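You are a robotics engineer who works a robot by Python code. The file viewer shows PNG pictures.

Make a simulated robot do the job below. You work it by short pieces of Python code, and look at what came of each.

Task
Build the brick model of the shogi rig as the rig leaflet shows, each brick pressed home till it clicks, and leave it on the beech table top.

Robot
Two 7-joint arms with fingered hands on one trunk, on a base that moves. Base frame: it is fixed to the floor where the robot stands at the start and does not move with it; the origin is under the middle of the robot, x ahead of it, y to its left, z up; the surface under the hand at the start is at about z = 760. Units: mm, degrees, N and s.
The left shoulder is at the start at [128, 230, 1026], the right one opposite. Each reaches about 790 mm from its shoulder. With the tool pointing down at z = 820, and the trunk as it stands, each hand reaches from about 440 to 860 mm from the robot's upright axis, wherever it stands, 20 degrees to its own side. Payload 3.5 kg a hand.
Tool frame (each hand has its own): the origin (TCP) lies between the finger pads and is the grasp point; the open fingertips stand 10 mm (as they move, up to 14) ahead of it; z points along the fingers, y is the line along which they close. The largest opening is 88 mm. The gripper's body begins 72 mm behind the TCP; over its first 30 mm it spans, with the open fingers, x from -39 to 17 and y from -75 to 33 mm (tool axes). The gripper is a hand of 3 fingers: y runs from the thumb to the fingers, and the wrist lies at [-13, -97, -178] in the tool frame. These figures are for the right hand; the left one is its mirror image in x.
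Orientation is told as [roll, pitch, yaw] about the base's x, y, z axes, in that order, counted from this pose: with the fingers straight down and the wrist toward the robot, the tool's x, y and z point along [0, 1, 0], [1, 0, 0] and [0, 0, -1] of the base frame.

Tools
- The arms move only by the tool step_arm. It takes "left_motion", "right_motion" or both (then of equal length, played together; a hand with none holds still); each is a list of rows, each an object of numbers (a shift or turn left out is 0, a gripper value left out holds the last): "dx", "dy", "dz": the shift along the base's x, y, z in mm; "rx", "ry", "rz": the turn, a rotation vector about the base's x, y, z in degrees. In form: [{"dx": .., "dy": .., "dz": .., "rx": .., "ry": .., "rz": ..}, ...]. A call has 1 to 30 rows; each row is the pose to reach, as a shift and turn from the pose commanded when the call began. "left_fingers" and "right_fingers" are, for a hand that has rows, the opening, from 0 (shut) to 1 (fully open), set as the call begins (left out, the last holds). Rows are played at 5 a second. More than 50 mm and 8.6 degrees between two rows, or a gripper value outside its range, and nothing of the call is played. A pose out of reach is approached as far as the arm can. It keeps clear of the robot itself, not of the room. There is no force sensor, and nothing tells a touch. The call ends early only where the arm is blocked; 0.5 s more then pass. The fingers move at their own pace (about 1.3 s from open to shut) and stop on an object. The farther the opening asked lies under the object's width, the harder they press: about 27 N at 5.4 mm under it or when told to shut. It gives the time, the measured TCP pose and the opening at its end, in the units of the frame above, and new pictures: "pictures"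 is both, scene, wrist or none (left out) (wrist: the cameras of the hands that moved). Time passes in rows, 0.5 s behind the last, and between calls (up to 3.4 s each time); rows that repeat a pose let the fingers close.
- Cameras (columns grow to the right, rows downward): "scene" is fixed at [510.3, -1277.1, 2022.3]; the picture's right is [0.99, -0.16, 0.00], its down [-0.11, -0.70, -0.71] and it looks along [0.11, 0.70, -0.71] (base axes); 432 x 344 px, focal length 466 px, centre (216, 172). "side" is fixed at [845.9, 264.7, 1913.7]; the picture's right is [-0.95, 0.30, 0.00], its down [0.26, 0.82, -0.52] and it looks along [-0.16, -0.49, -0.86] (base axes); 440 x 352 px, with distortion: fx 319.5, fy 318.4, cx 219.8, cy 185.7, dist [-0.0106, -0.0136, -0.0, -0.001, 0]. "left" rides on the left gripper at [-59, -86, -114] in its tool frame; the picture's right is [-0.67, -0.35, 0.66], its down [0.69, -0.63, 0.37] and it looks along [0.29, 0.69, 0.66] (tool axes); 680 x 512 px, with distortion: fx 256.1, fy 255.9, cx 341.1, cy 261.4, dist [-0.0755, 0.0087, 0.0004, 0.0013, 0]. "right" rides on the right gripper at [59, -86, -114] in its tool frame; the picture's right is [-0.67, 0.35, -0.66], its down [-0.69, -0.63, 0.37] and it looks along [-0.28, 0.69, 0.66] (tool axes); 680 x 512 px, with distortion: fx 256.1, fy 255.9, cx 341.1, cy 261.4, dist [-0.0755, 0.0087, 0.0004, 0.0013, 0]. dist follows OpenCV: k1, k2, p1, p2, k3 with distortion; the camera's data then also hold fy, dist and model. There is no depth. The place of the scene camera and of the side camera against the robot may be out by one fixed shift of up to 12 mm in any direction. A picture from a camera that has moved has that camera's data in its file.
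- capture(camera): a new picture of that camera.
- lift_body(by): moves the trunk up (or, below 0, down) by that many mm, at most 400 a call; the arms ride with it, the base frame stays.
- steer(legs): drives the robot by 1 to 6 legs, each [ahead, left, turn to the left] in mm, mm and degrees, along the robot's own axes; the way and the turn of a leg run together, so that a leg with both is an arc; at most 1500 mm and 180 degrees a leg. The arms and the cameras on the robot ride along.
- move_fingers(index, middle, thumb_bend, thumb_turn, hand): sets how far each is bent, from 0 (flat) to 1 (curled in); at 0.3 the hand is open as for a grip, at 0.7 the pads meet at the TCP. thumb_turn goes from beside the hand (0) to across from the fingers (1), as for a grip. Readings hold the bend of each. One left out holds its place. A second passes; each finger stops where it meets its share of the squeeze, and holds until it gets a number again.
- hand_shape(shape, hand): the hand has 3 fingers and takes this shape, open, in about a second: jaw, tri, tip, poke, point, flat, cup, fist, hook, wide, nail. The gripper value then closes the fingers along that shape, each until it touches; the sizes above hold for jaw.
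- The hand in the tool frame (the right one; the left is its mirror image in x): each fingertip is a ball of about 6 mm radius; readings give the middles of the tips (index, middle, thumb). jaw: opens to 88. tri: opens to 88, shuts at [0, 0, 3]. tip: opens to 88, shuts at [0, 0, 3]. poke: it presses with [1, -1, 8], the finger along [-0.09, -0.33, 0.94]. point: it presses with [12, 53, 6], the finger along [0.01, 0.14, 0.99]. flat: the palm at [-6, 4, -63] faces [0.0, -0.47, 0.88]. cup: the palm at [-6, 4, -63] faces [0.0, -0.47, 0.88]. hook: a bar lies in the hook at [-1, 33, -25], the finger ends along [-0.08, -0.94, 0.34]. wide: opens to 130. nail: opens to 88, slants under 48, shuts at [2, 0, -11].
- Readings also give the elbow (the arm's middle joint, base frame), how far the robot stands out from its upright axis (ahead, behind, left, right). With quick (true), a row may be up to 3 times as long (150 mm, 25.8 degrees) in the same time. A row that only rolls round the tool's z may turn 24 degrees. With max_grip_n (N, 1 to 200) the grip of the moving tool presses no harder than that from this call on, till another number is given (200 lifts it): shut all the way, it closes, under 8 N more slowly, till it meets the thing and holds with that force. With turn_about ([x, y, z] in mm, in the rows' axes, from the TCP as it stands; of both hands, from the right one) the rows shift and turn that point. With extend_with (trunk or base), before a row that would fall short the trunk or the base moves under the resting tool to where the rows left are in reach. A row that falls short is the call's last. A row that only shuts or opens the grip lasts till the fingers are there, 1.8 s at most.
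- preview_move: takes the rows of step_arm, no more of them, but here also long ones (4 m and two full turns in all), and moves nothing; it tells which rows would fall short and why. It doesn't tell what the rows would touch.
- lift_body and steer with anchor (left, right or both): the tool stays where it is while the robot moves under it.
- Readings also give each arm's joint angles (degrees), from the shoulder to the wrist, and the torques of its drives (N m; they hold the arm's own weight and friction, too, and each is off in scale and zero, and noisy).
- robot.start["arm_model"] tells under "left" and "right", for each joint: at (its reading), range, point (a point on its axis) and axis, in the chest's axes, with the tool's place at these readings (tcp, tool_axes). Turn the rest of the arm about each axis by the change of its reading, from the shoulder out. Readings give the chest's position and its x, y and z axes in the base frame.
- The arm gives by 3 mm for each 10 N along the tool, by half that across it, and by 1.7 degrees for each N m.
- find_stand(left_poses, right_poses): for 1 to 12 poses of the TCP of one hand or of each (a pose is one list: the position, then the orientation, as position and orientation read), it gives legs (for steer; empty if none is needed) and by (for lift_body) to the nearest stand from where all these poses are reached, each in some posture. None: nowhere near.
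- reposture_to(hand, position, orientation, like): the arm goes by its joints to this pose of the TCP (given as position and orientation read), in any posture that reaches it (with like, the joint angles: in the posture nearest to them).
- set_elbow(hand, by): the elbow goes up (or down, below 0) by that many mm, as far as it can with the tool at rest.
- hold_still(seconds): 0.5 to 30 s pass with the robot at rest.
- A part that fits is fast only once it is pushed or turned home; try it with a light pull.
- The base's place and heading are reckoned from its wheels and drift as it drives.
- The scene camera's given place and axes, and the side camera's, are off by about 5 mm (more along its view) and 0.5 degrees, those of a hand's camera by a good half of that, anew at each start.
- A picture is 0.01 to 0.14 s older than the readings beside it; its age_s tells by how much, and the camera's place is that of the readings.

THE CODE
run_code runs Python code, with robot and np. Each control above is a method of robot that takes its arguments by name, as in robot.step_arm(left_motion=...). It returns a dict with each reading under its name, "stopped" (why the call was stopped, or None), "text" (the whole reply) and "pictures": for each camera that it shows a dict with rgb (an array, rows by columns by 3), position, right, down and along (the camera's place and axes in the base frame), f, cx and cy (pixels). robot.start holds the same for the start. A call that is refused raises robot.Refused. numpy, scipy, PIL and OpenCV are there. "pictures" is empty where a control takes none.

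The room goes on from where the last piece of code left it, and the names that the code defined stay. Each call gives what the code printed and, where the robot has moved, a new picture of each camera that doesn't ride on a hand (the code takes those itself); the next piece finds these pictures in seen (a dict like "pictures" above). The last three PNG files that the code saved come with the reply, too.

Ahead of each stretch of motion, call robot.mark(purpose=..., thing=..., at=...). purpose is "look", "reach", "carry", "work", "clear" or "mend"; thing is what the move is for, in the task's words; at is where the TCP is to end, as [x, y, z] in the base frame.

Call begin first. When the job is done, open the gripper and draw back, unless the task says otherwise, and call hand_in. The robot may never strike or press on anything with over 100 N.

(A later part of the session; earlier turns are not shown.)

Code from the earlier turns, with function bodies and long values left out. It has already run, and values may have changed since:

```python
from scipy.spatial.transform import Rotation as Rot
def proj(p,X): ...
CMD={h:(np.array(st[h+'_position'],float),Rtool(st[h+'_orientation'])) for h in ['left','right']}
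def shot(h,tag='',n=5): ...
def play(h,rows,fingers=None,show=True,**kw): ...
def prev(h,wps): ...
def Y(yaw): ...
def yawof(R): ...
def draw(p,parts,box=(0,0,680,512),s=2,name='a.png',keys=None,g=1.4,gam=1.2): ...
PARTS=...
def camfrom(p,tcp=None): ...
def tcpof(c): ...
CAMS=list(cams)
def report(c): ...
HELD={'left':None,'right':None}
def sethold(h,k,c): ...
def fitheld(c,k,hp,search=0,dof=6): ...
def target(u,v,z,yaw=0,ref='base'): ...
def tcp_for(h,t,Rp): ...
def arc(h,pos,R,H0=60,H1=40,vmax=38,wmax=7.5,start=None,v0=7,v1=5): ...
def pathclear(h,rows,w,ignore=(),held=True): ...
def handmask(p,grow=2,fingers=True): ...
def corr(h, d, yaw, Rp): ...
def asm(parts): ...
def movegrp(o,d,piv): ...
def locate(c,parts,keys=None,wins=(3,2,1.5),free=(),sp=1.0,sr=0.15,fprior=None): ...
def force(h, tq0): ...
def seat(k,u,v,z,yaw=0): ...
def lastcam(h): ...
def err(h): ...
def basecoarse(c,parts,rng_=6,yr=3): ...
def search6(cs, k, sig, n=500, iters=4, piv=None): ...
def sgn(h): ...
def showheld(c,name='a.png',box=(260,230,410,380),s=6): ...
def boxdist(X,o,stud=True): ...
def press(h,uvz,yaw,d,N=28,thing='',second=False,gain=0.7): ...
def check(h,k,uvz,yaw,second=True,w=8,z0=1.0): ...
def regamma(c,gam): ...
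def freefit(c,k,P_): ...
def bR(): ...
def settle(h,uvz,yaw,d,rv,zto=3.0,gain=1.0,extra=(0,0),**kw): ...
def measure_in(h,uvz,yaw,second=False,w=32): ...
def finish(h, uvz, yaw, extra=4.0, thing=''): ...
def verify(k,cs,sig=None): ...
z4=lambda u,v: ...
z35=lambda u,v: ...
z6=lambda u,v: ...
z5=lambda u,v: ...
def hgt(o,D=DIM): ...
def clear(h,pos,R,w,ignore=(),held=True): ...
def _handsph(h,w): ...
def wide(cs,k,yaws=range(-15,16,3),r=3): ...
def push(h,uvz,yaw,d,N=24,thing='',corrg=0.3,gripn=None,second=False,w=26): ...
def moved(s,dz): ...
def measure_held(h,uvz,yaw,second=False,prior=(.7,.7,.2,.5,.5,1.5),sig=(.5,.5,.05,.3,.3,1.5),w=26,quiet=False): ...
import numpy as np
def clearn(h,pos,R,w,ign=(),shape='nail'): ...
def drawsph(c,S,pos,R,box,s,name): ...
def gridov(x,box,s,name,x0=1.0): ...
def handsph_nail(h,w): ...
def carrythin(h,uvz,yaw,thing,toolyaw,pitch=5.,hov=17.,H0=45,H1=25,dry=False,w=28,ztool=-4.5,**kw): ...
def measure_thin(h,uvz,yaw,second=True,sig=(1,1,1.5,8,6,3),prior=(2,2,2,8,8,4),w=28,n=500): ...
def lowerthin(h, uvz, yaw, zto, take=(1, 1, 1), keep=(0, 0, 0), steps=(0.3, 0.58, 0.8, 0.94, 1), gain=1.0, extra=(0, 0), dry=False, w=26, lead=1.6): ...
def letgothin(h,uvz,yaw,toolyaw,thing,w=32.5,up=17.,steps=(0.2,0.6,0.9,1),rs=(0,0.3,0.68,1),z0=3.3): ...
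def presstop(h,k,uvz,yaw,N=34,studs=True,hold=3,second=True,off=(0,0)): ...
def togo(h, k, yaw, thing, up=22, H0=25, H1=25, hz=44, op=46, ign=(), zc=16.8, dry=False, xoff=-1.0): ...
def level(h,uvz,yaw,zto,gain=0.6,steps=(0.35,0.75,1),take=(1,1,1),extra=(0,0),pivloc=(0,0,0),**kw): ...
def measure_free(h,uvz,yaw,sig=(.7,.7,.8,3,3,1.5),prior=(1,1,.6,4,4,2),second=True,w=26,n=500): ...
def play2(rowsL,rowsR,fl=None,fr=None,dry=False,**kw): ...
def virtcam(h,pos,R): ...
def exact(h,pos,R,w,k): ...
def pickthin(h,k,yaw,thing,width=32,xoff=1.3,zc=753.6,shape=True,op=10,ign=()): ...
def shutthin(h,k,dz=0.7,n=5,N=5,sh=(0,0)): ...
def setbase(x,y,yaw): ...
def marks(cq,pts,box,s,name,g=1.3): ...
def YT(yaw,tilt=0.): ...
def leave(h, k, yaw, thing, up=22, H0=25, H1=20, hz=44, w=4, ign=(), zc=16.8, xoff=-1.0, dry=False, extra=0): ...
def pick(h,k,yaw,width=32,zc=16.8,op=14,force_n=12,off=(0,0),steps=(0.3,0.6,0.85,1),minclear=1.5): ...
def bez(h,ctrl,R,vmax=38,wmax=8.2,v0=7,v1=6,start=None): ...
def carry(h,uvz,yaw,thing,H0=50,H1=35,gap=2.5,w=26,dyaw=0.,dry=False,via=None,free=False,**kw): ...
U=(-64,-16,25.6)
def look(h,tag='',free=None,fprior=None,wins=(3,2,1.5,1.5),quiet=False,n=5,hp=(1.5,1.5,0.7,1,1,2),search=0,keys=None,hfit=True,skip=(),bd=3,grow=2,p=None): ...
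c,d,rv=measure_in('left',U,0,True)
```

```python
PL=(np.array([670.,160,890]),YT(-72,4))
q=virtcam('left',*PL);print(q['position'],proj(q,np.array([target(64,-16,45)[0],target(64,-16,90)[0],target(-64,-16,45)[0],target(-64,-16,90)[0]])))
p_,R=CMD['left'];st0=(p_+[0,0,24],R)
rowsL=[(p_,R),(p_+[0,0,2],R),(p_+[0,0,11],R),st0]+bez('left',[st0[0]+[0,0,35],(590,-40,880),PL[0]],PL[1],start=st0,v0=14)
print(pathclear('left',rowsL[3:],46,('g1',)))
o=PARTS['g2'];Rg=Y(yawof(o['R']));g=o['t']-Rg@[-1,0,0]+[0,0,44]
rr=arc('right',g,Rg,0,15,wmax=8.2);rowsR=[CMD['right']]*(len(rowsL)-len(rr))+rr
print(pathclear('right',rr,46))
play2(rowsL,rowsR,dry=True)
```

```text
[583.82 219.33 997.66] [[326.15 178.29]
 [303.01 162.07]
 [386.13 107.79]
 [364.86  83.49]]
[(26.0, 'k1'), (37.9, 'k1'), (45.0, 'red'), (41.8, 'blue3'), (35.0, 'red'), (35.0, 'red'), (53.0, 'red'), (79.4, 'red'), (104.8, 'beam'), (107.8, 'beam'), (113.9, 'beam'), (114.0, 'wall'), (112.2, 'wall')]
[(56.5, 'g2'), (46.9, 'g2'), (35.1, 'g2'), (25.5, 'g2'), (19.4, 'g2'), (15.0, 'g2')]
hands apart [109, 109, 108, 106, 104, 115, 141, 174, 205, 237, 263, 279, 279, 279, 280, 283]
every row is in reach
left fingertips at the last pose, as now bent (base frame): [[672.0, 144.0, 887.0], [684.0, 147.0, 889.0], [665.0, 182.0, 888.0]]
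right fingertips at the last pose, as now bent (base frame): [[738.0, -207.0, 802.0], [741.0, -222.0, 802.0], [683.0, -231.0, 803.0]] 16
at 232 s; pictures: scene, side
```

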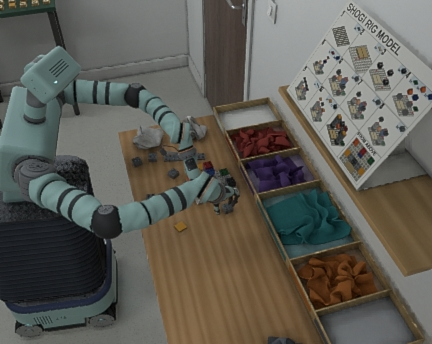

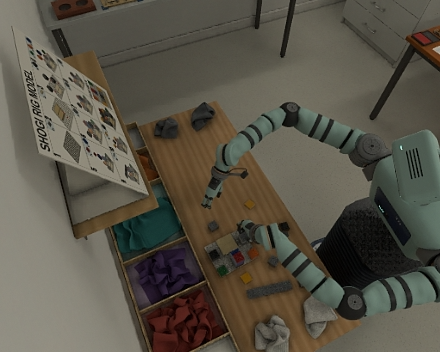

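```python
robot.mark(purpose='reach',thing='second grey brick',at=[float(x) for x in g-[0,0,28]])
play2(rowsL,rowsR,fl=48/88)
cL=look('left','parked');verify('g1',[cL])
c=look('right','over g2',free={'g2':3});print(PARTS['g2']['t'],yawof(PARTS['g2']['R']),c['fit'].get('g2'))
draw(cL,PARTS,(260,40,440,220),5,'b.png');draw(c,PARTS,(150,120,450,420),3,'a.png')
```

```text
hands apart [109, 109, 108, 106, 104, 115, 141, 174, 205, 237, 263, 279, 279, 279, 280, 283]
every row is in reach
left fingertips at the last pose, as now bent (base frame): [[672.0, 144.0, 887.0], [684.0, 147.0, 889.0], [665.0, 182.0, 888.0]]
right fingertips at the last pose, as now bent (base frame): [[738.0, -207.0, 802.0], [741.0, -222.0, 802.0], [683.0, -231.0, 803.0]] 16
left t 237.3 at [669.6 162.7 891.5] [4.0, -0.1, -72.3] err [-0.4  2.7  1.5] [-0.1  -0.03 -0.3 ] w 48.8
right t 237.3 at [ 713.6 -220.8  804.8] [0.0, 0.1, 17.8] err [ 1.89 -0.08 -0.2 ] [-0.03  0.1   0.01] w 44.7
vision tcp [668.97 162.28 890.66] [  3.96  -0.06 -72.34] -read [-0.63 -0.42 -0.84] [ 0.03  0.05 -0.04] -cmd [-1.03  2.28  0.66] sd [0.32 0.16 0.26 0.04 0.06 0.03]
 base [ 677.48 -104.68  761.  ] [ 0.    0.   11.65] moved [-0.22 -0.54  0.  ] (123, 0.64)
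 multi g1 [(29, 0.27)] sd [0.05 0.05 0.52 1.48 1.16 0.1 ]
seat of g1 [ 0.   -0.   -0.21] [ 0.71  0.36 -0.  ]
vision tcp [ 711.8  -220.11  804.79] [-0.   -0.   17.97] -read [-1.8   0.69 -0.01] [ 0.03 -0.1   0.17] -cmd [ 0.09  0.61 -0.21] sd [0.18 0.16 0.12 0.04 0.04 0.06]
 base [ 677.49 -103.99  761.  ] [ 0.    0.   11.65] moved [0.01 0.69 0.  ] (265, 0.22)
[ 711.88 -221.33  761.  ] 17.556083123203543 (82, 0.33)
at 237 s; pictures: scene, side, b.png, a.png
```

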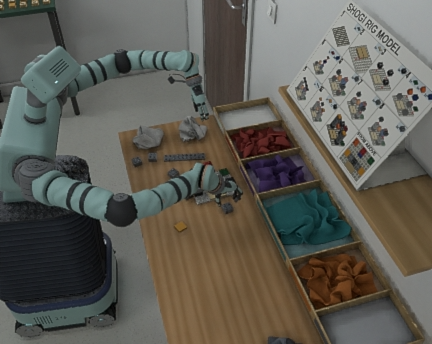

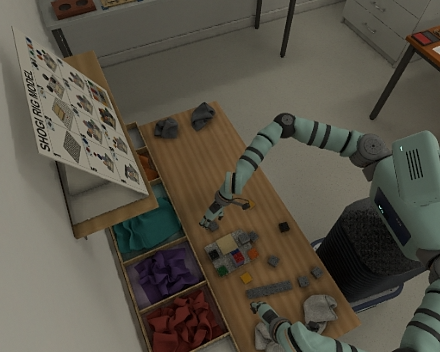

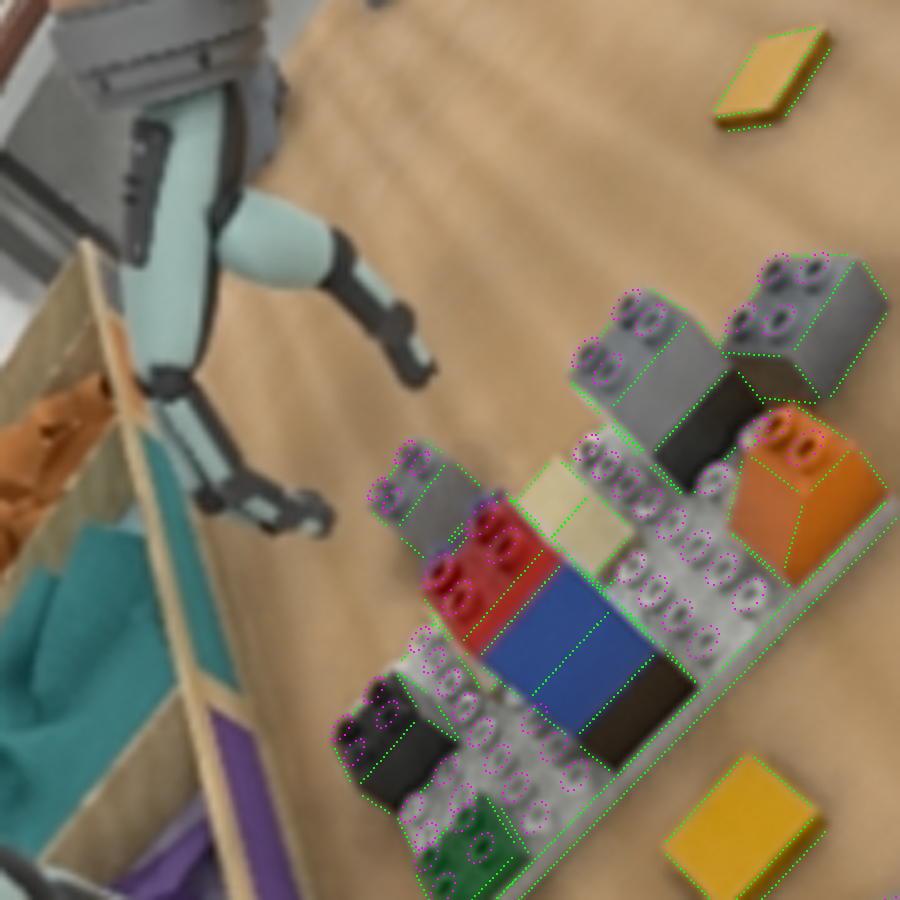

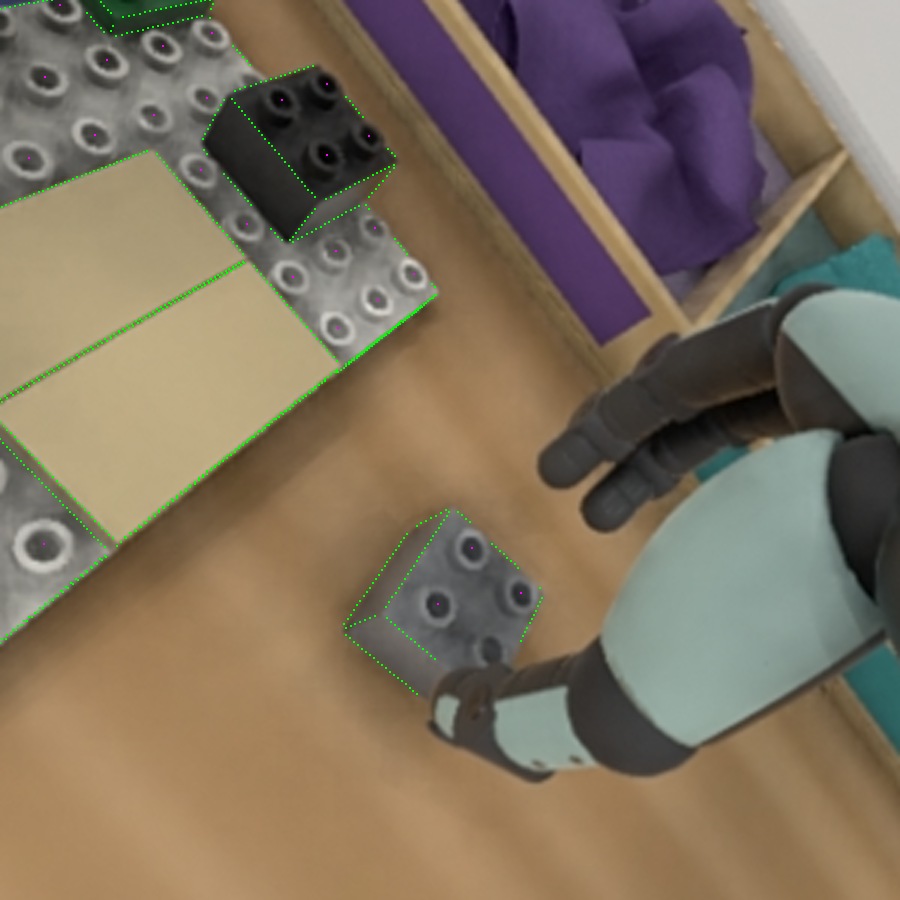

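```python
c=pick('right','g2',yawof(PARTS['g2']['R']),zc=16.0)
U=(64,-16,25.6)
c,d,rv=carry('right',U,0,'second grey brick',H0=50,H1=22,gap=2.5,second=True)
showheld(c)
def second(c,U,name='c.png',r=35,s=11):
    q=c['second'];uv=proj(q,target(*U)[0][None]+[0,0,10])[0];draw(q,PARTS,(int(uv[0]-r),max(0,int(uv[1]-r)),int(uv[0]+r),int(uv[1]+r)),s,name)
second(c,U)
```

```text
clear (43.0, 'base')
right t 239.8 at [ 711.2 -221.5  777.3] [0.0, 0.1, 17.4] err [-0.32 -0.76  0.6 ] [-0.03  0.1  -0.16] w 27.6
[[5.2, 18.1, 2.8], [-9.0, 18.9, 3.0], [-0.2, -20.7, 2.0]]
vision tcp [ 711.07 -221.26  777.1 ] [-0.02  0.11 17.41] -read [-0.13  0.24 -0.2 ] [-0.03  0.01  0.01] -cmd [-0.45 -0.52  0.4 ] sd [0.86 0.4  0.11 0.04 0.04 0.14]
 base [ 677.1  -103.84  761.  ] [ 0.    0.   11.63] moved [-0.39  0.15  0.  ] (273, 0.25)
 held fit {'g2': (66, 0.24)} {'g2': array([0.18, 0.13, 0.69])}
in hand g2 [-0.04 -1.31 16.1 ] rot [ 0.02 -0.11  0.27]
clear [(39.1, 'base'), (33.2, 'tanA'), (27.2, 'tanA'), (25.2, 'k3'), (17.8, 'k3'), (16.5, 'k3'), (12.0, 'k3'), (6.5, 'k3'), (3.7, 'k3'), (2.5, 'k3')] every row is in reach 10
right t 242.2 at [ 745.1 -106.6  810.6] [-0.2, 0.3, 11.3] err [ 0.79 -0.31  1.  ] [-0.21  0.15 -0.06] w 27.5
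vision tcp [ 744.17 -106.04  810.27] [-0.24  0.31 11.33] -read [-0.93  0.56 -0.33] [-0.04  0.    0.03] -cmd [-0.15  0.25  0.67] sd [0.19 0.14 0.06 0.03 0.03 0.13]
 base [ 677.56 -103.93  761.  ] [ 0.    0.   11.72] moved [ 0.46 -0.1   0.  ] (100, 0.38)
 multi g2 [(67, 0.21), (20, 0.29)] sd [0.22 0.13 0.18 0.35 0.43 0.45]
in hand g2 [-0.49 -1.2  16.12] rot [ 0.12  0.   -0.89]
REL [-0.5  -0.15  7.56] [-0.18  0.28 -1.27]
at 242 s; pictures: scene, side, a.png, c.png
```

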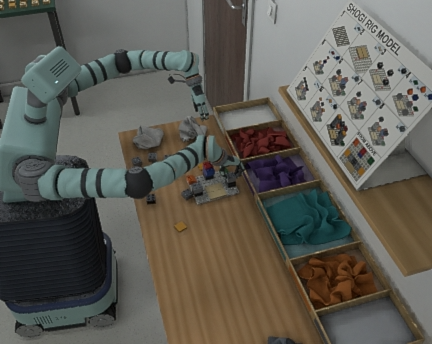

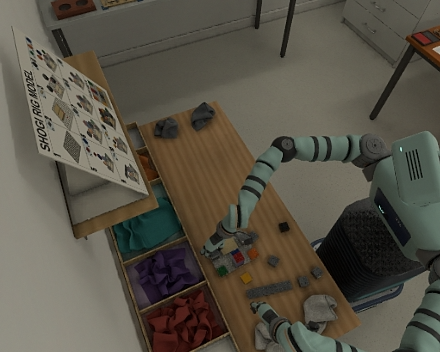

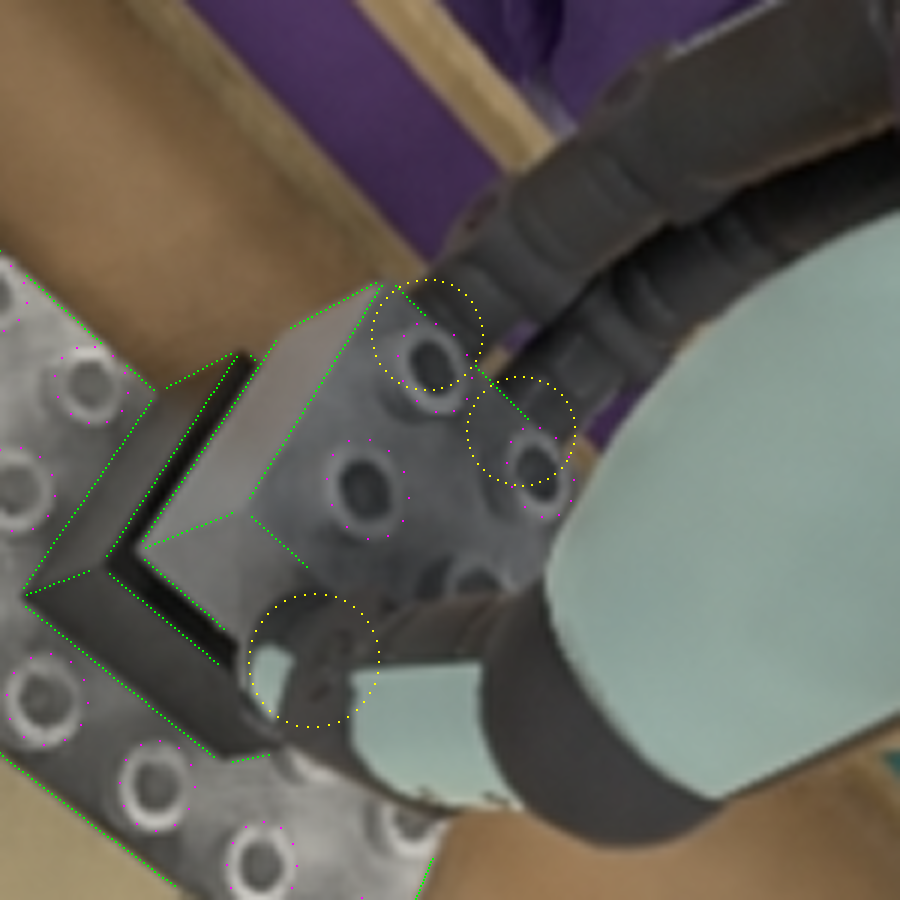

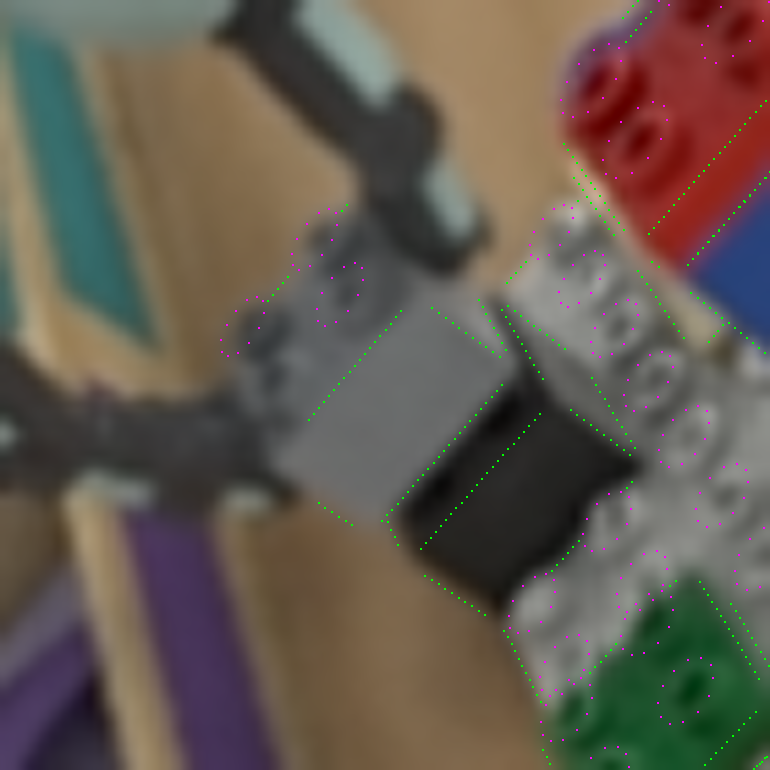

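```python
c,d,rv=settle('right',U,0,d,rv,zto=2.6,gain=0.4,second=True)
showheld(c)
```

```text
F [ 0.89 -0.41  1.6 ]
vision tcp [ 745.21 -106.07  805.63] [-0.18  0.42 12.68] -read [0.31 0.63 0.23] [ 0.01  0.02 -0.02] -cmd [0.73 0.1  0.99] sd [0.2  0.13 0.06 0.03 0.03 0.13]
 base [ 677.73 -104.17  761.  ] [ 0.    0.   11.65] moved [ 0.16 -0.24  0.  ] (93, 0.43)
 multi g2 [(66, 0.23), (17, 0.33)] sd [0.22 0.13 0.19 0.36 0.43 0.43]
in hand g2 [-0.51 -1.14 16.03] rot [ 0.28 -0.3  -1.09]
REL [ 0.46 -0.07  3.01] [ 0.07  0.14 -0.06]
at 243 s; pictures: scene, side, a.png
```

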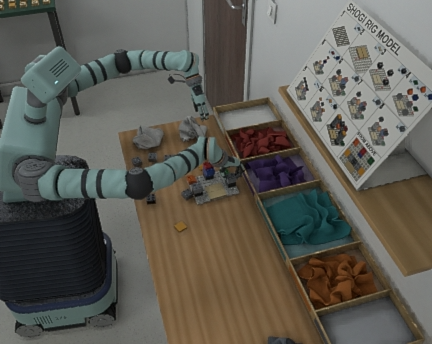

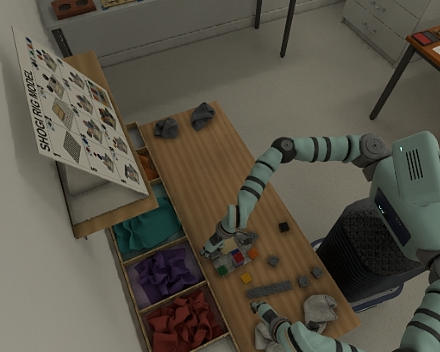

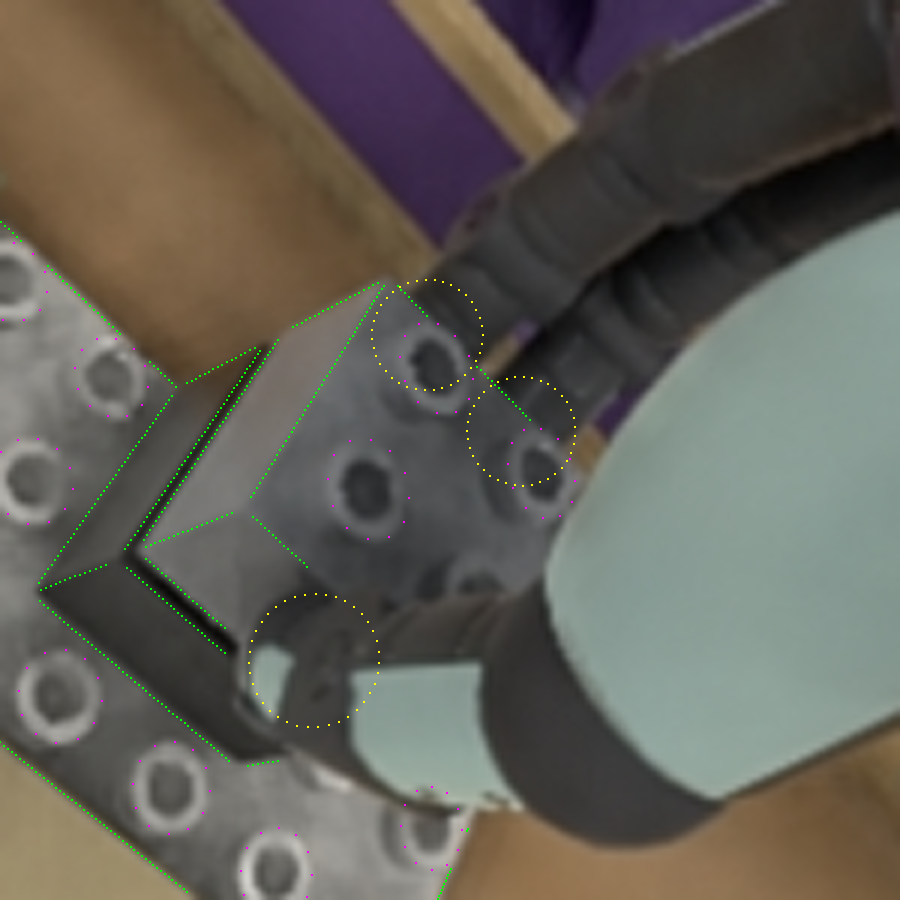

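```python
c,d,rv=push('right',U,0,d,30,'second grey brick',gripn=18,corrg=0.0,second=True)
showheld(c)
```

```text
F [ 4.75  1.1  23.96] [[4.0, 17.8, 2.5], [-8.7, 18.4, 3.4], [0.1, -19.9, 0.9]]
vision tcp [ 744.53 -105.89  800.36] [-0.22 -0.3  12.54] -read [-0.67  0.61 -0.74] [ 0.1  -0.08  0.04] -cmd [0.05 0.28 8.84] sd [0.18 0.12 0.05 0.03 0.03 0.13]
 base [ 677.64 -104.11  761.  ] [ 0.    0.   11.61] moved [-0.09  0.06  0.  ] (86, 0.48)
 multi g2 [(66, 0.23), (15, 0.31)] sd [0.41 0.17 0.47 0.51 0.79 0.42]
in hand g2 [-0.81 -0.93 13.87] rot [-0.14 -0.29 -0.86]
 multi g2 [(67, 0.29), (16, 0.28)] sd [0.05 0.05 0.27 0.36 0.71 0.1 ]
REL free [ 0.32 -0.09 -0.11] [-0.23 -0.66  0.06]  centred [0.   0.   0.16] [-0.38 -0.15 -0.  ]
at 244 s; pictures: scene, side, a.png
```

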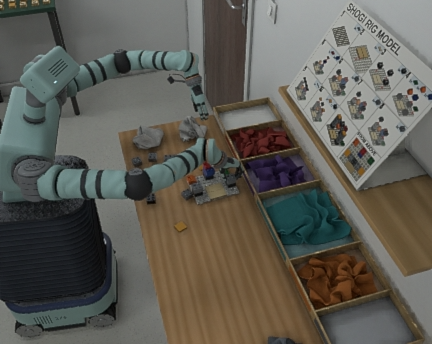

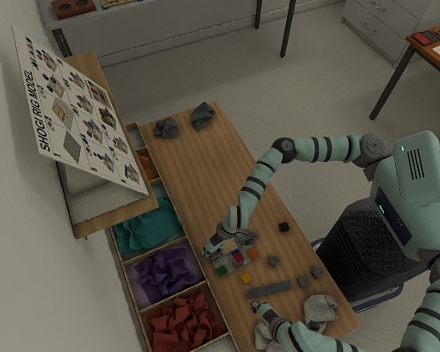

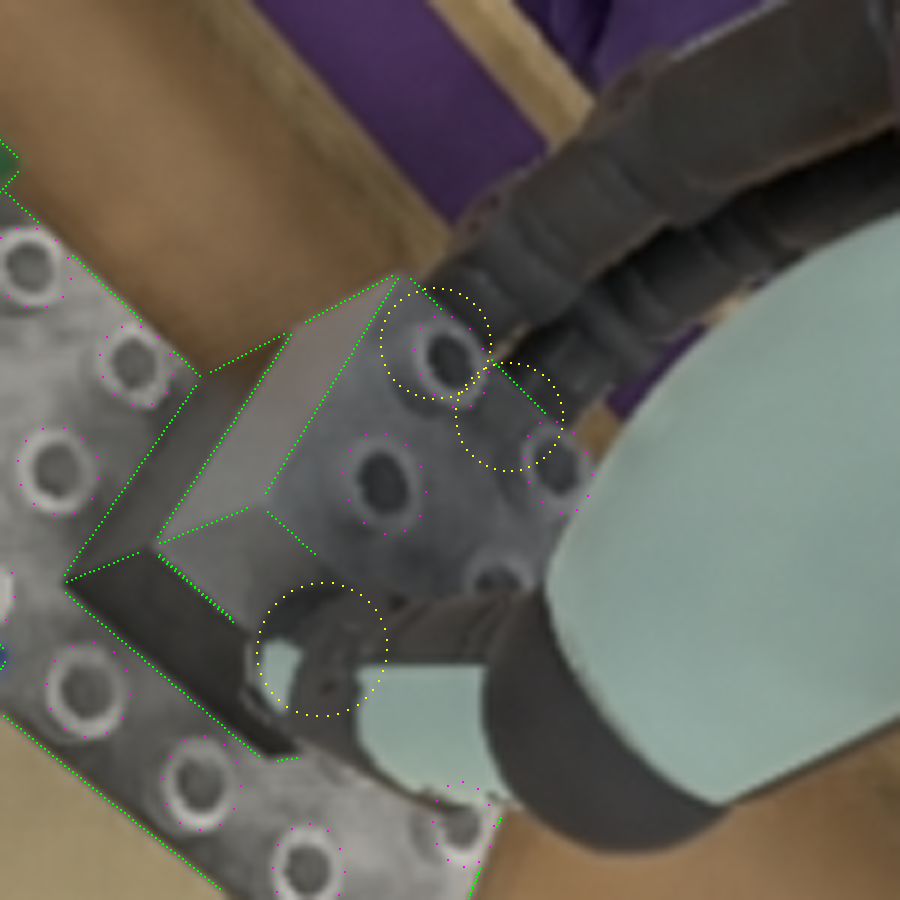

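```python
finish('right',U,0,extra=2.5)
def togo(h,k,yaw,thing,up=22,H0=25,H1=25,hz=44,op=46,ign=(),zc=16.8,dry=False,xoff=-1.0,via=None,minc=6):
    # let go, rise straight, and arc to above the next part
    o=PARTS[k];Rg=YT(yaw);g=o['t']-Rg[:,0]*[1,1,0]*xoff*sgn(h)+[0,0,hz];p_,R=CMD[h]
    st0=(p_+[0,0,up],R)
    rows=[(p_,R),(p_+[0,0,2],R),(p_+[0,0,0.45*up],R),st0]
    rows+=arc(h,g,Rg,H0,H1,start=st0,v0=14,wmax=8.2) if via is None else bez(h,[st0[0]+[0,0,H0]]+list(via)+[g+[0,0,H1],g],Rg,start=st0,v0=14)
    cl_=pathclear(h,rows[3:],op,ign);print('clear',cl_,'at grip',clear(h,g-[0,0,hz-zc],Rg,op,(k,)));t=prev(h,rows[:30]);print(t,len(rows))
    if dry: return rows
    if min(x[0] for x in cl_)<minc or 'every row' not in t: raise RuntimeError('path')
    robot.mark(purpose='reach',thing=thing,at=[float(x) for x in g-[0,0,hz-zc]])
    play(h,rows,fingers=op/88)
    c=look(h,'over '+k,free={k:3});print(k,PARTS[k]['t'],yawof(PARTS[k]['R']),c['fit'].get(k));return c
rows=togo('right','g3',yawof(PARTS['g3']['R'])+90,'third grey brick',up=24,H0=18,H1=35,hz=50,op=46,ign=('g2',),xoff=-2.5,via=[(680,-170,850),(575,-160,855)],dry=True)
for a,b in rows: print(a)
```

```text
F [ 3.12 -0.35  3.26]
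clear [(25.6, 'k3'), (30.1, 'blue3'), (33.5, 'k3'), (37.4, 'k3'), (40.6, 'k3'), (33.1, 'blue3'), (27.1, 'blue3'), (26.5, 'blue3'), (25.7, 'blue3'), (27.8, 'blue3'), (28.5, 'g1'), (27.6, 'g1'), (25.0, 'g1'), (20.9, 'g1'), (19.6, 'g1'), (15.5, 'g1'), (11.7, 'g1'), (10.3, 'g1')] at grip (8.5, 'base')
every row is in reach 21
[ 744.48 -106.17  800.06]
[ 744.48 -106.17  802.06]
[ 744.48 -106.17  810.86]
[ 744.48 -106.17  824.06]
[ 742.58 -107.87  828.7 ]
[ 736.18 -112.86  833.29]
[ 725.62 -119.79  837.31]
[ 712.93 -126.76  840.45]
[ 699.64 -132.87  842.84]
[ 685.9  -138.11  844.7 ]
[ 671.8  -142.47  846.12]
[ 657.42 -145.91  847.11]
[ 642.81 -148.36  847.63]
[ 628.05 -149.69  847.56]
[ 613.26 -149.7   846.6 ]
[ 598.78 -147.99  844.08]
[ 585.92 -143.96  838.19]
[ 579.63 -139.37  828.21]
[ 578.57 -137.3   819.17]
[ 578.52 -136.8   813.34]
[ 578.52 -136.75  811.  ]
at 246 s; pictures: scene, side
```

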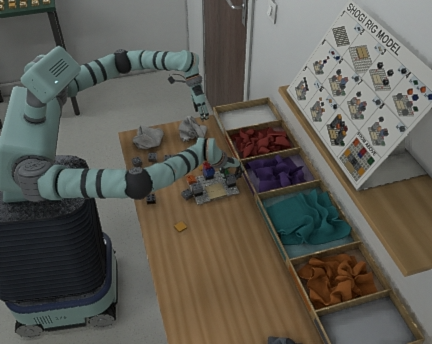

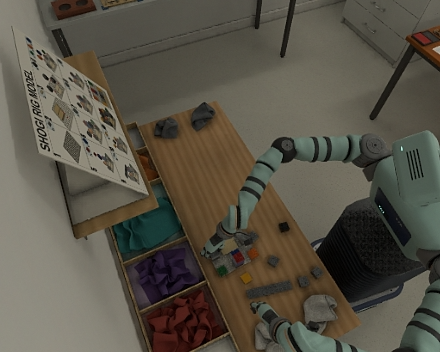

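```python
c=togo('right','g3',yawof(PARTS['g3']['R'])+90,'third grey brick',up=24,H0=18,H1=35,hz=50,op=46,ign=('g2',),xoff=-2.0,via=[(680,-170,850),(575,-160,855)])
draw(c,PARTS,(200,170,500,470),3,'a.png')
cL=look('left','parked',bd=0);verify('g2',[cL]);draw(cL,PARTS,(260,40,440,220),5,'b.png')
```

```text
clear [(25.6, 'k3'), (30.1, 'blue3'), (33.5, 'k3'), (37.4, 'k3'), (40.6, 'k3'), (33.1, 'blue3'), (27.1, 'blue3'), (26.5, 'blue3'), (25.7, 'blue3'), (27.7, 'blue3'), (28.5, 'g1'), (27.6, 'g1'), (25.0, 'g1'), (20.8, 'g1'), (19.5, 'g1'), (15.0, 'g1'), (11.2, 'g1'), (9.8, 'g1')] at grip (8.0, 'base')
every row is in reach 21
right t 251.2 at [ 579.3 -135.1  810.3] [-0.2, -0.2, 118.2] err [ 0.34  1.42 -0.7 ] [ 0.27 -0.08 -0.14] w 45.2
vision tcp [ 578.09 -135.64  810.65] [ -0.26  -0.3  118.24] -read [-1.21 -0.54  0.35] [ 0.12 -0.    0.04] -cmd [-0.88  0.88 -0.35] sd [0.19 0.19 0.17 0.05 0.03 0.05]
 base [ 676.96 -104.2   761.  ] [ 0.    0.   11.66] moved [-0.68 -0.09  0.  ] (174, 0.4)
g3 [ 580.85 -135.77  761.  ] 28.448207250788524 (75, 0.28)
vision tcp [669.44 161.89 890.75] [  3.91  -0.01 -71.88] -read [-1.66 -1.01 -0.15] [ 0.06  0.11 -0.08] -cmd [-0.56  1.89  0.75] sd [0.31 0.16 0.27 0.05 0.05 0.03]
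 multi g2 [(25, 0.2)] sd [0.05 0.05 0.64 1.67 1.43 0.1 ]
seat of g2 [-0.   -0.   -0.37] [ 0.46 -0.22  0.  ]
at 251 s; pictures: scene, side, a.png, b.png
```

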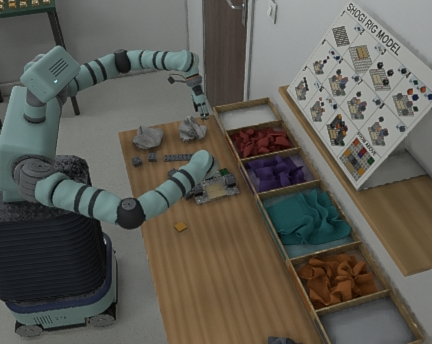

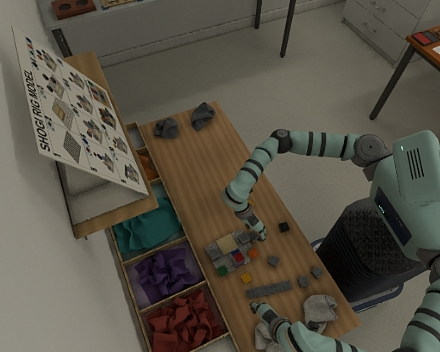

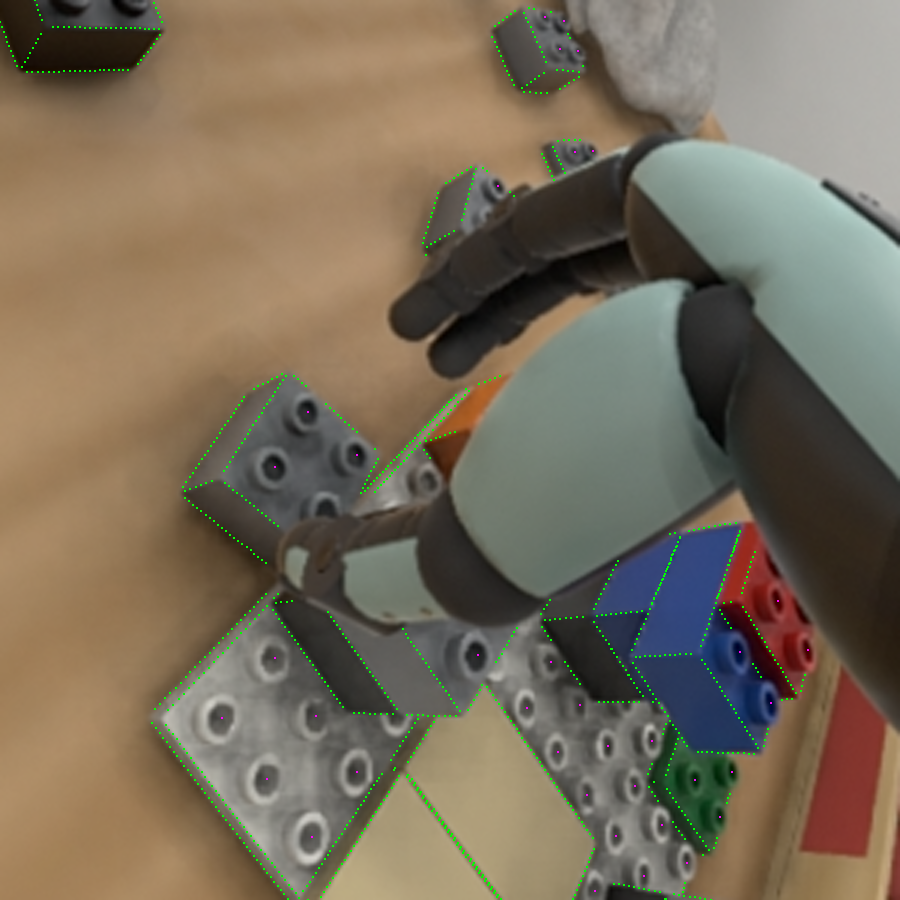

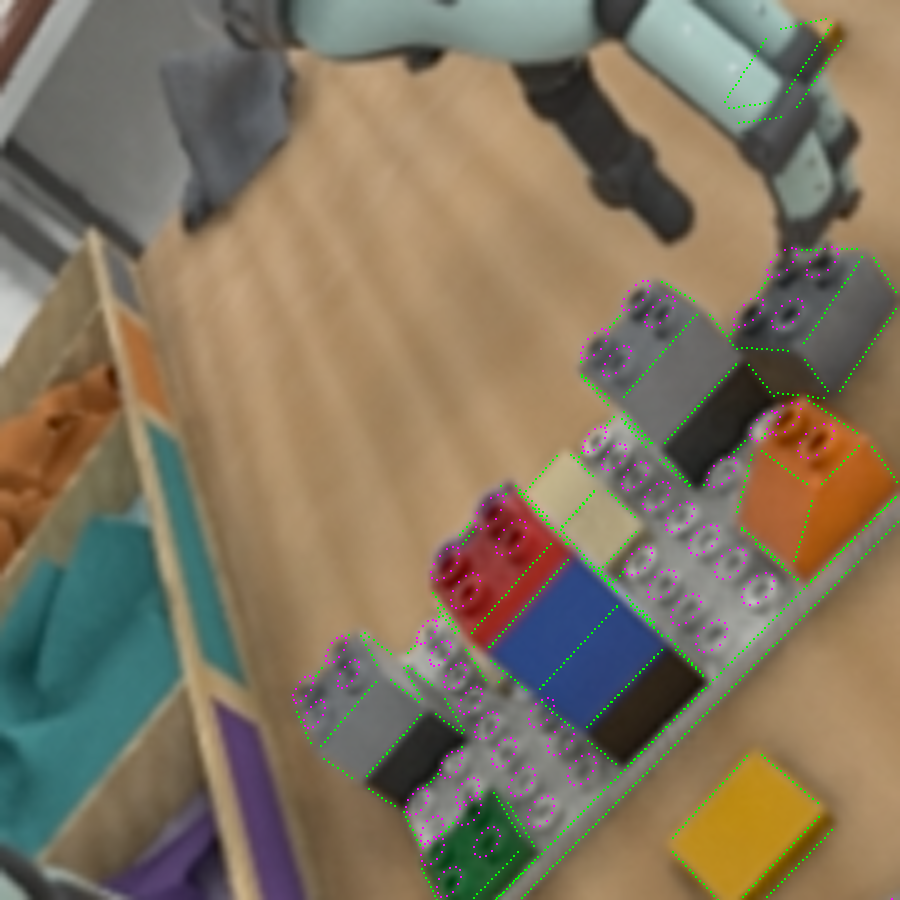

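```python
c=pick('right','g3',yawof(PARTS['g3']['R'])+90,zc=16.2,off=(-0.5,0),steps=(0.25,0.55,0.82,0.96,1))
U=(-64,-16,44.8)
print(clear('right',*CMD['right'],26))
p_=CMD['right'][0]
def carry2(h,uvz,yaw,thing,ctrl,H1=20,gap=2.5,w=26,dry=False,minc=1.5,free=False,pre=(),**kw):
    tt,Rp=target(*uvz,yaw);pos,R=tcp_for(h,tt+[0,0,4.4+gap],Rp);e=pos+[0,0,4];pre=list(pre)
    rows=pre+bez(h,list(ctrl)+[e+[0,0,H1],e],R,start=pre[-1] if pre else None,v0=14 if pre else 7)+[(pos+[0,0,1.2],R),(pos,R)]
    cl_=pathclear(h,rows,w);t=prev(h,rows[:30]);print('clear',cl_,t,len(rows))
    if dry: return rows
    if min(x[0] for x in cl_)<minc or 'every row' not in t: raise RuntimeError('too close')
    robot.mark(purpose='carry',thing=thing,at=[float(x) for x in pos-[0,0,4.4+gap]])
    play(h,rows)
    return (measure_free if free else measure_held)(h,uvz,yaw,**kw)
R=CMD['right'][1];pre=[(p_+[-2.5,-0.5,6],R),(p_+[-5,-1,20],R),(p_+[-5,-1,38],R)]
rows=carry2('right',U,-90 if 0 else 0,'third grey brick',[p_+[-5,-1,75]],H1=18,pre=pre,dry=True)
for a,b in rows: print(a,np.round(b[:2,1],2))
```

```text
clear (6.6, 'base')
right t 254.0 at [ 579.  -136.1  776.9] [0.0, 0.0, 118.4] err [-1.05  0.91 -0.  ] [ 0.    0.   -0.05] w 28.5
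[[5.3, 18.0, 3.1], [-9.2, 18.8, 2.6], [-0.3, -20.7, 2.0]]
vision tcp [ 579.04 -136.46  777.29] [  0.01  -0.08 118.31] -read [ 0.04 -0.36  0.39] [ 0.06  0.05 -0.09] -cmd [-1.01  0.55  0.39] sd [0.11 0.13 0.14 0.04 0.03 0.03]
 base [ 676.87 -104.24  761.  ] [ 0.    0.   11.68] moved [-0.09 -0.03  0.  ] (144, 0.63)
 held fit {'g3': (63, 0.13)} {'g3': array([0.12, 0.17, 0.46])}
in hand g3 [-2.32 -1.43 16.29] rot [ -0.08  -0.01 -90.14]
(0.4, 'base')
clear [(1.5, 'base'), (4.0, 'k1'), (4.0, 'g1'), (3.0, 'g1'), (14.6, 'g1'), (17.9, 'g1'), (11.1, 'g1'), (6.5, 'g1'), (3.7, 'g1'), (2.5, 'g1')] every row is in reach 10
[ 577.55 -137.51  782.9 ] [-0.48  0.88]
[ 575.05 -138.01  796.9 ] [-0.48  0.88]
[ 575.05 -138.01  814.9 ] [-0.48  0.88]
[ 576.42 -137.8   825.85] [-0.45  0.89]
[ 586.86 -136.21  841.12] [-0.38  0.92]
[ 604.8  -133.48  844.46] [-0.3   0.95]
[ 613.89 -132.1   837.59] [-0.24  0.97]
[ 614.88 -131.95  832.99] [-0.2   0.98]
[ 614.88 -131.95  830.19] [-0.2   0.98]
[ 614.88 -131.95  828.99] [-0.2   0.98]
at 254 s; pictures: scene, side
```

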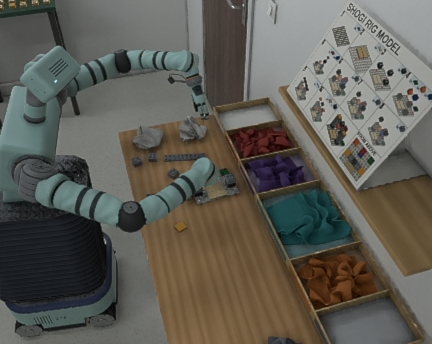

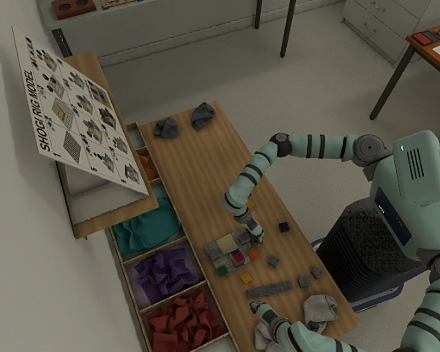

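```python
pre=[(p_+[-3,-0.6,4],R),(p_+[-6,-1.2,18],R),(p_+[-7,-1.4,37],R)]
c,d,rv=carry2('right',U,0,'third grey brick',[p_+[-7,-1.4,75]],H1=16,pre=pre,second=True,minc=1.2)
showheld(c);second(c,U)
```

```text
clear [(2.0, 'base'), (5.0, 'k1'), (6.0, 'g1'), (5.0, 'g1'), (13.8, 'g1'), (17.2, 'g1'), (11.1, 'g1'), (6.5, 'g1'), (3.7, 'g1'), (2.5, 'g1')] every row is in reach 10
right t 256.3 at [ 615.5 -133.6  828.3] [0.2, -0.1, 101.7] err [ 0.62 -1.65 -0.69] [-0.02  0.19 -0.12] w 28.0
vision tcp [ 614.32 -132.78  828.17] [  0.19  -0.2  101.69] -read [-1.18  0.82 -0.13] [ 0.1   0.01 -0.01] -cmd [-0.56 -0.83 -0.82] sd [0.22 0.18 0.19 0.05 0.04 0.03]
 base [ 677.   -104.21  761.  ] [ 0.    0.   11.68] moved [0.13 0.03 0.  ] (207, 0.23)
 multi g3 [(67, 0.25), (16, 0.23)] sd [0.13 0.21 0.17 0.41 0.35 0.39]
in hand g3 [-2.73 -1.53 16.17] rot [ -0.19  -0.84 -90.27]
REL [-0.49 -0.77  6.19] [ 0.14 -0.64 -0.26]
at 256 s; pictures: scene, side, a.png, c.png
```

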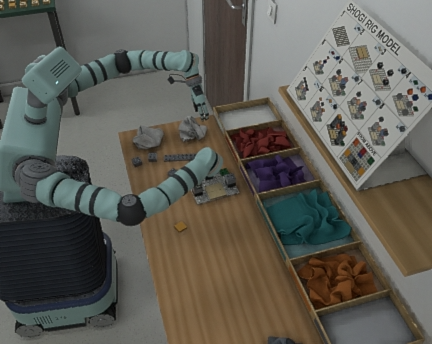

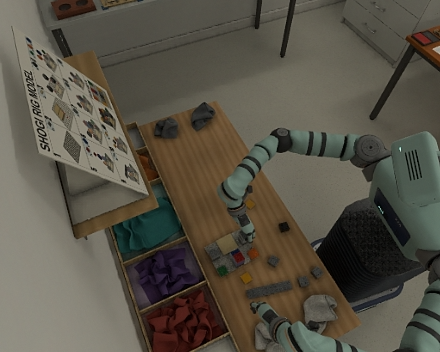

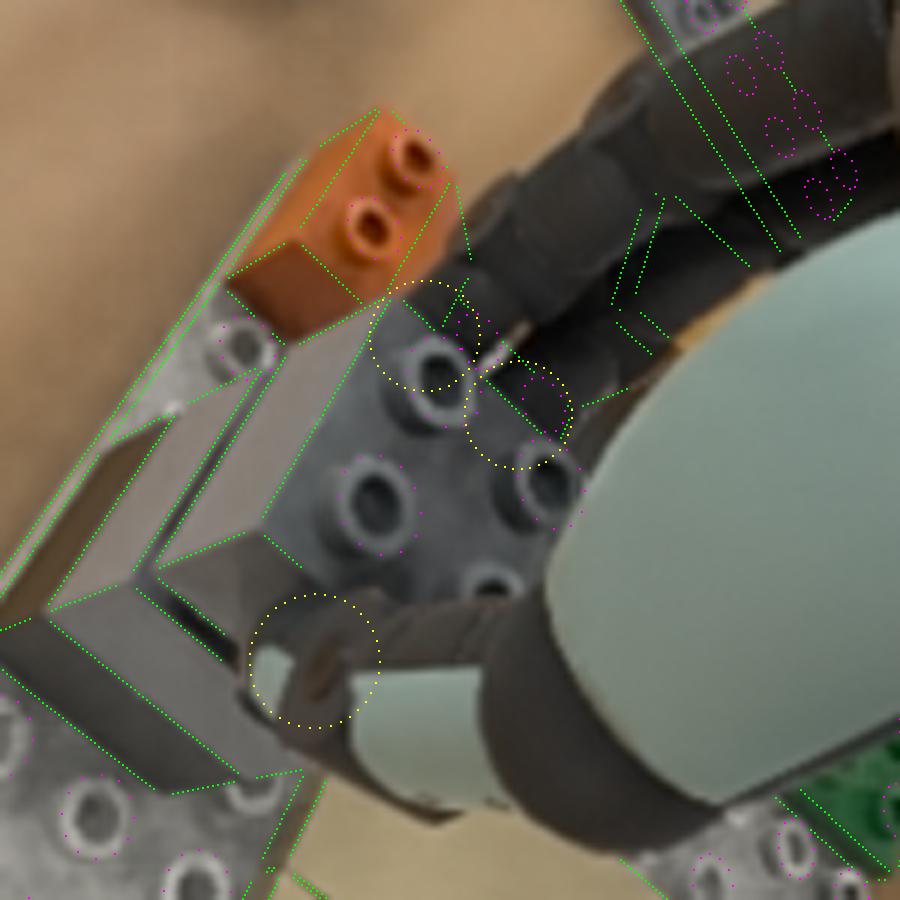

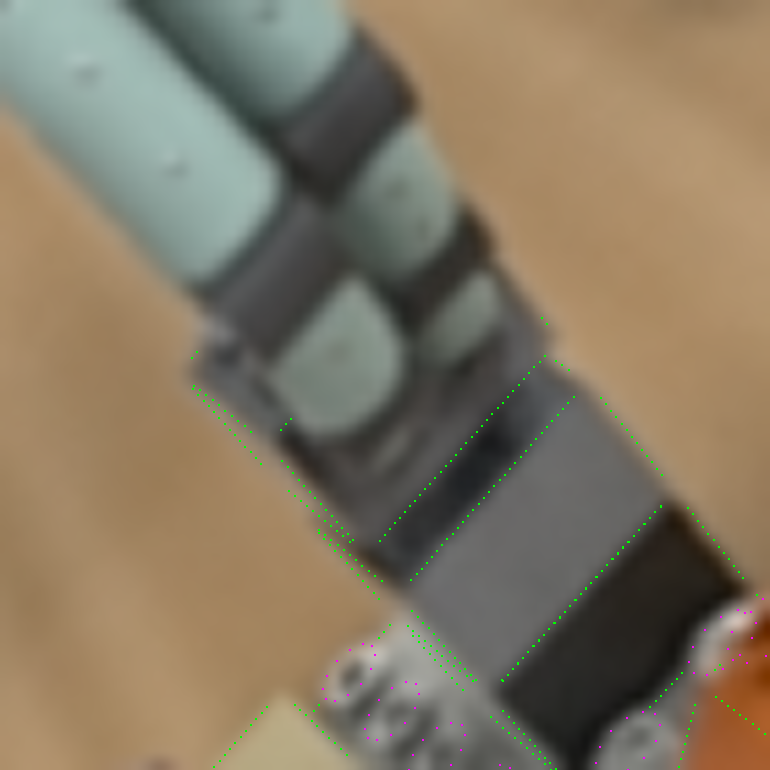

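```python
c,d,rv=settle('right',U,0,d,rv,zto=2.6,gain=0.55,second=True)
showheld(c)
```

```text
F [0.65 1.28 0.76]
vision tcp [ 614.38 -132.8   825.98] [  0.14  -0.19 101.71] -read [-0.22  0.    0.38] [ 0.08  0.05 -0.09] -cmd [-0.68 -1.3   0.57] sd [0.22 0.17 0.19 0.05 0.04 0.03]
 base [ 676.94 -104.31  761.  ] [ 0.    0.   11.68] moved [-0.06 -0.1   0.  ] (213, 0.21)
 multi g3 [(65, 0.22), (19, 0.21)] sd [0.13 0.21 0.16 0.41 0.35 0.41]
in hand g3 [-2.97 -1.43 16.17] rot [ -0.06  -1.43 -90.43]
REL [-0.1  -0.61  3.99] [ 0.38 -1.24 -0.4 ]
at 257 s; pictures: scene, side, a.png
```

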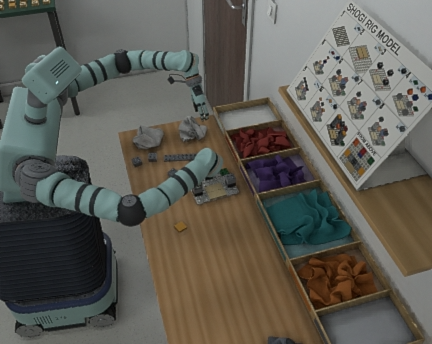

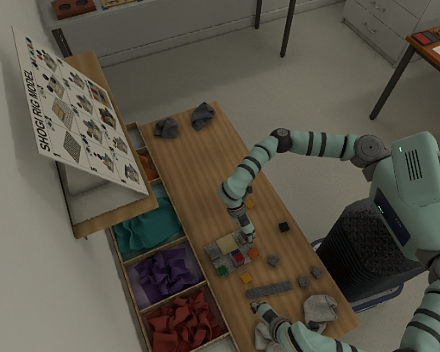

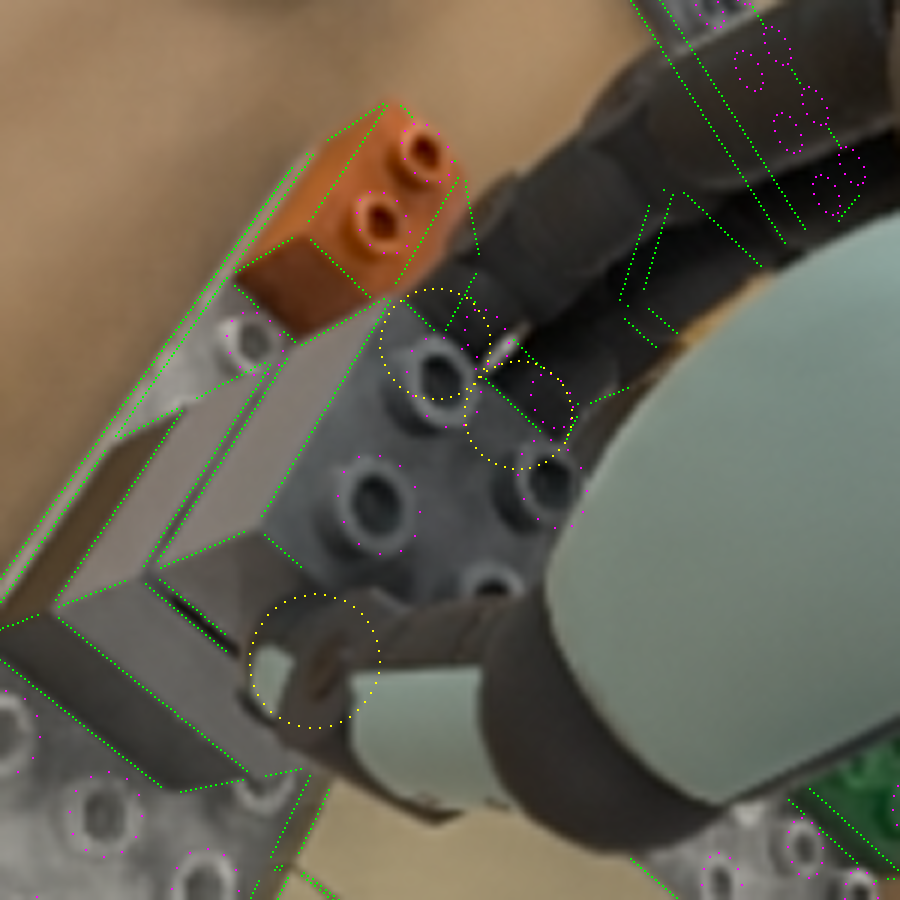

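```python
c,d,rv=settle('right',U,0,d,rv,zto=2.6,gain=0.9,second=True)
showheld(c)
```

```text
F [-0.57 -0.79  3.29]
vision tcp [ 615.18 -131.59  824.93] [  0.2   -0.17 102.17] -read [-0.22 -0.79 -1.07] [ 0.07  0.02 -0.03] -cmd [ 0.15 -0.62  0.92] sd [0.24 0.18 0.19 0.05 0.04 0.04]
 base [ 677.02 -103.87  761.  ] [ 0.    0.   11.83] moved [0.08 0.44 0.  ] (209, 0.22)
 multi g3 [(66, 0.3), (17, 0.46)] sd [0.12 0.22 0.18 0.41 0.36 0.41]
in hand g3 [-2.74 -1.38 16.11] rot [ -0.01  -0.89 -90.85]
REL [0.48 0.22 3.  ] [ 0.29 -0.64 -0.51]
at 258 s; pictures: scene, side, a.png
```

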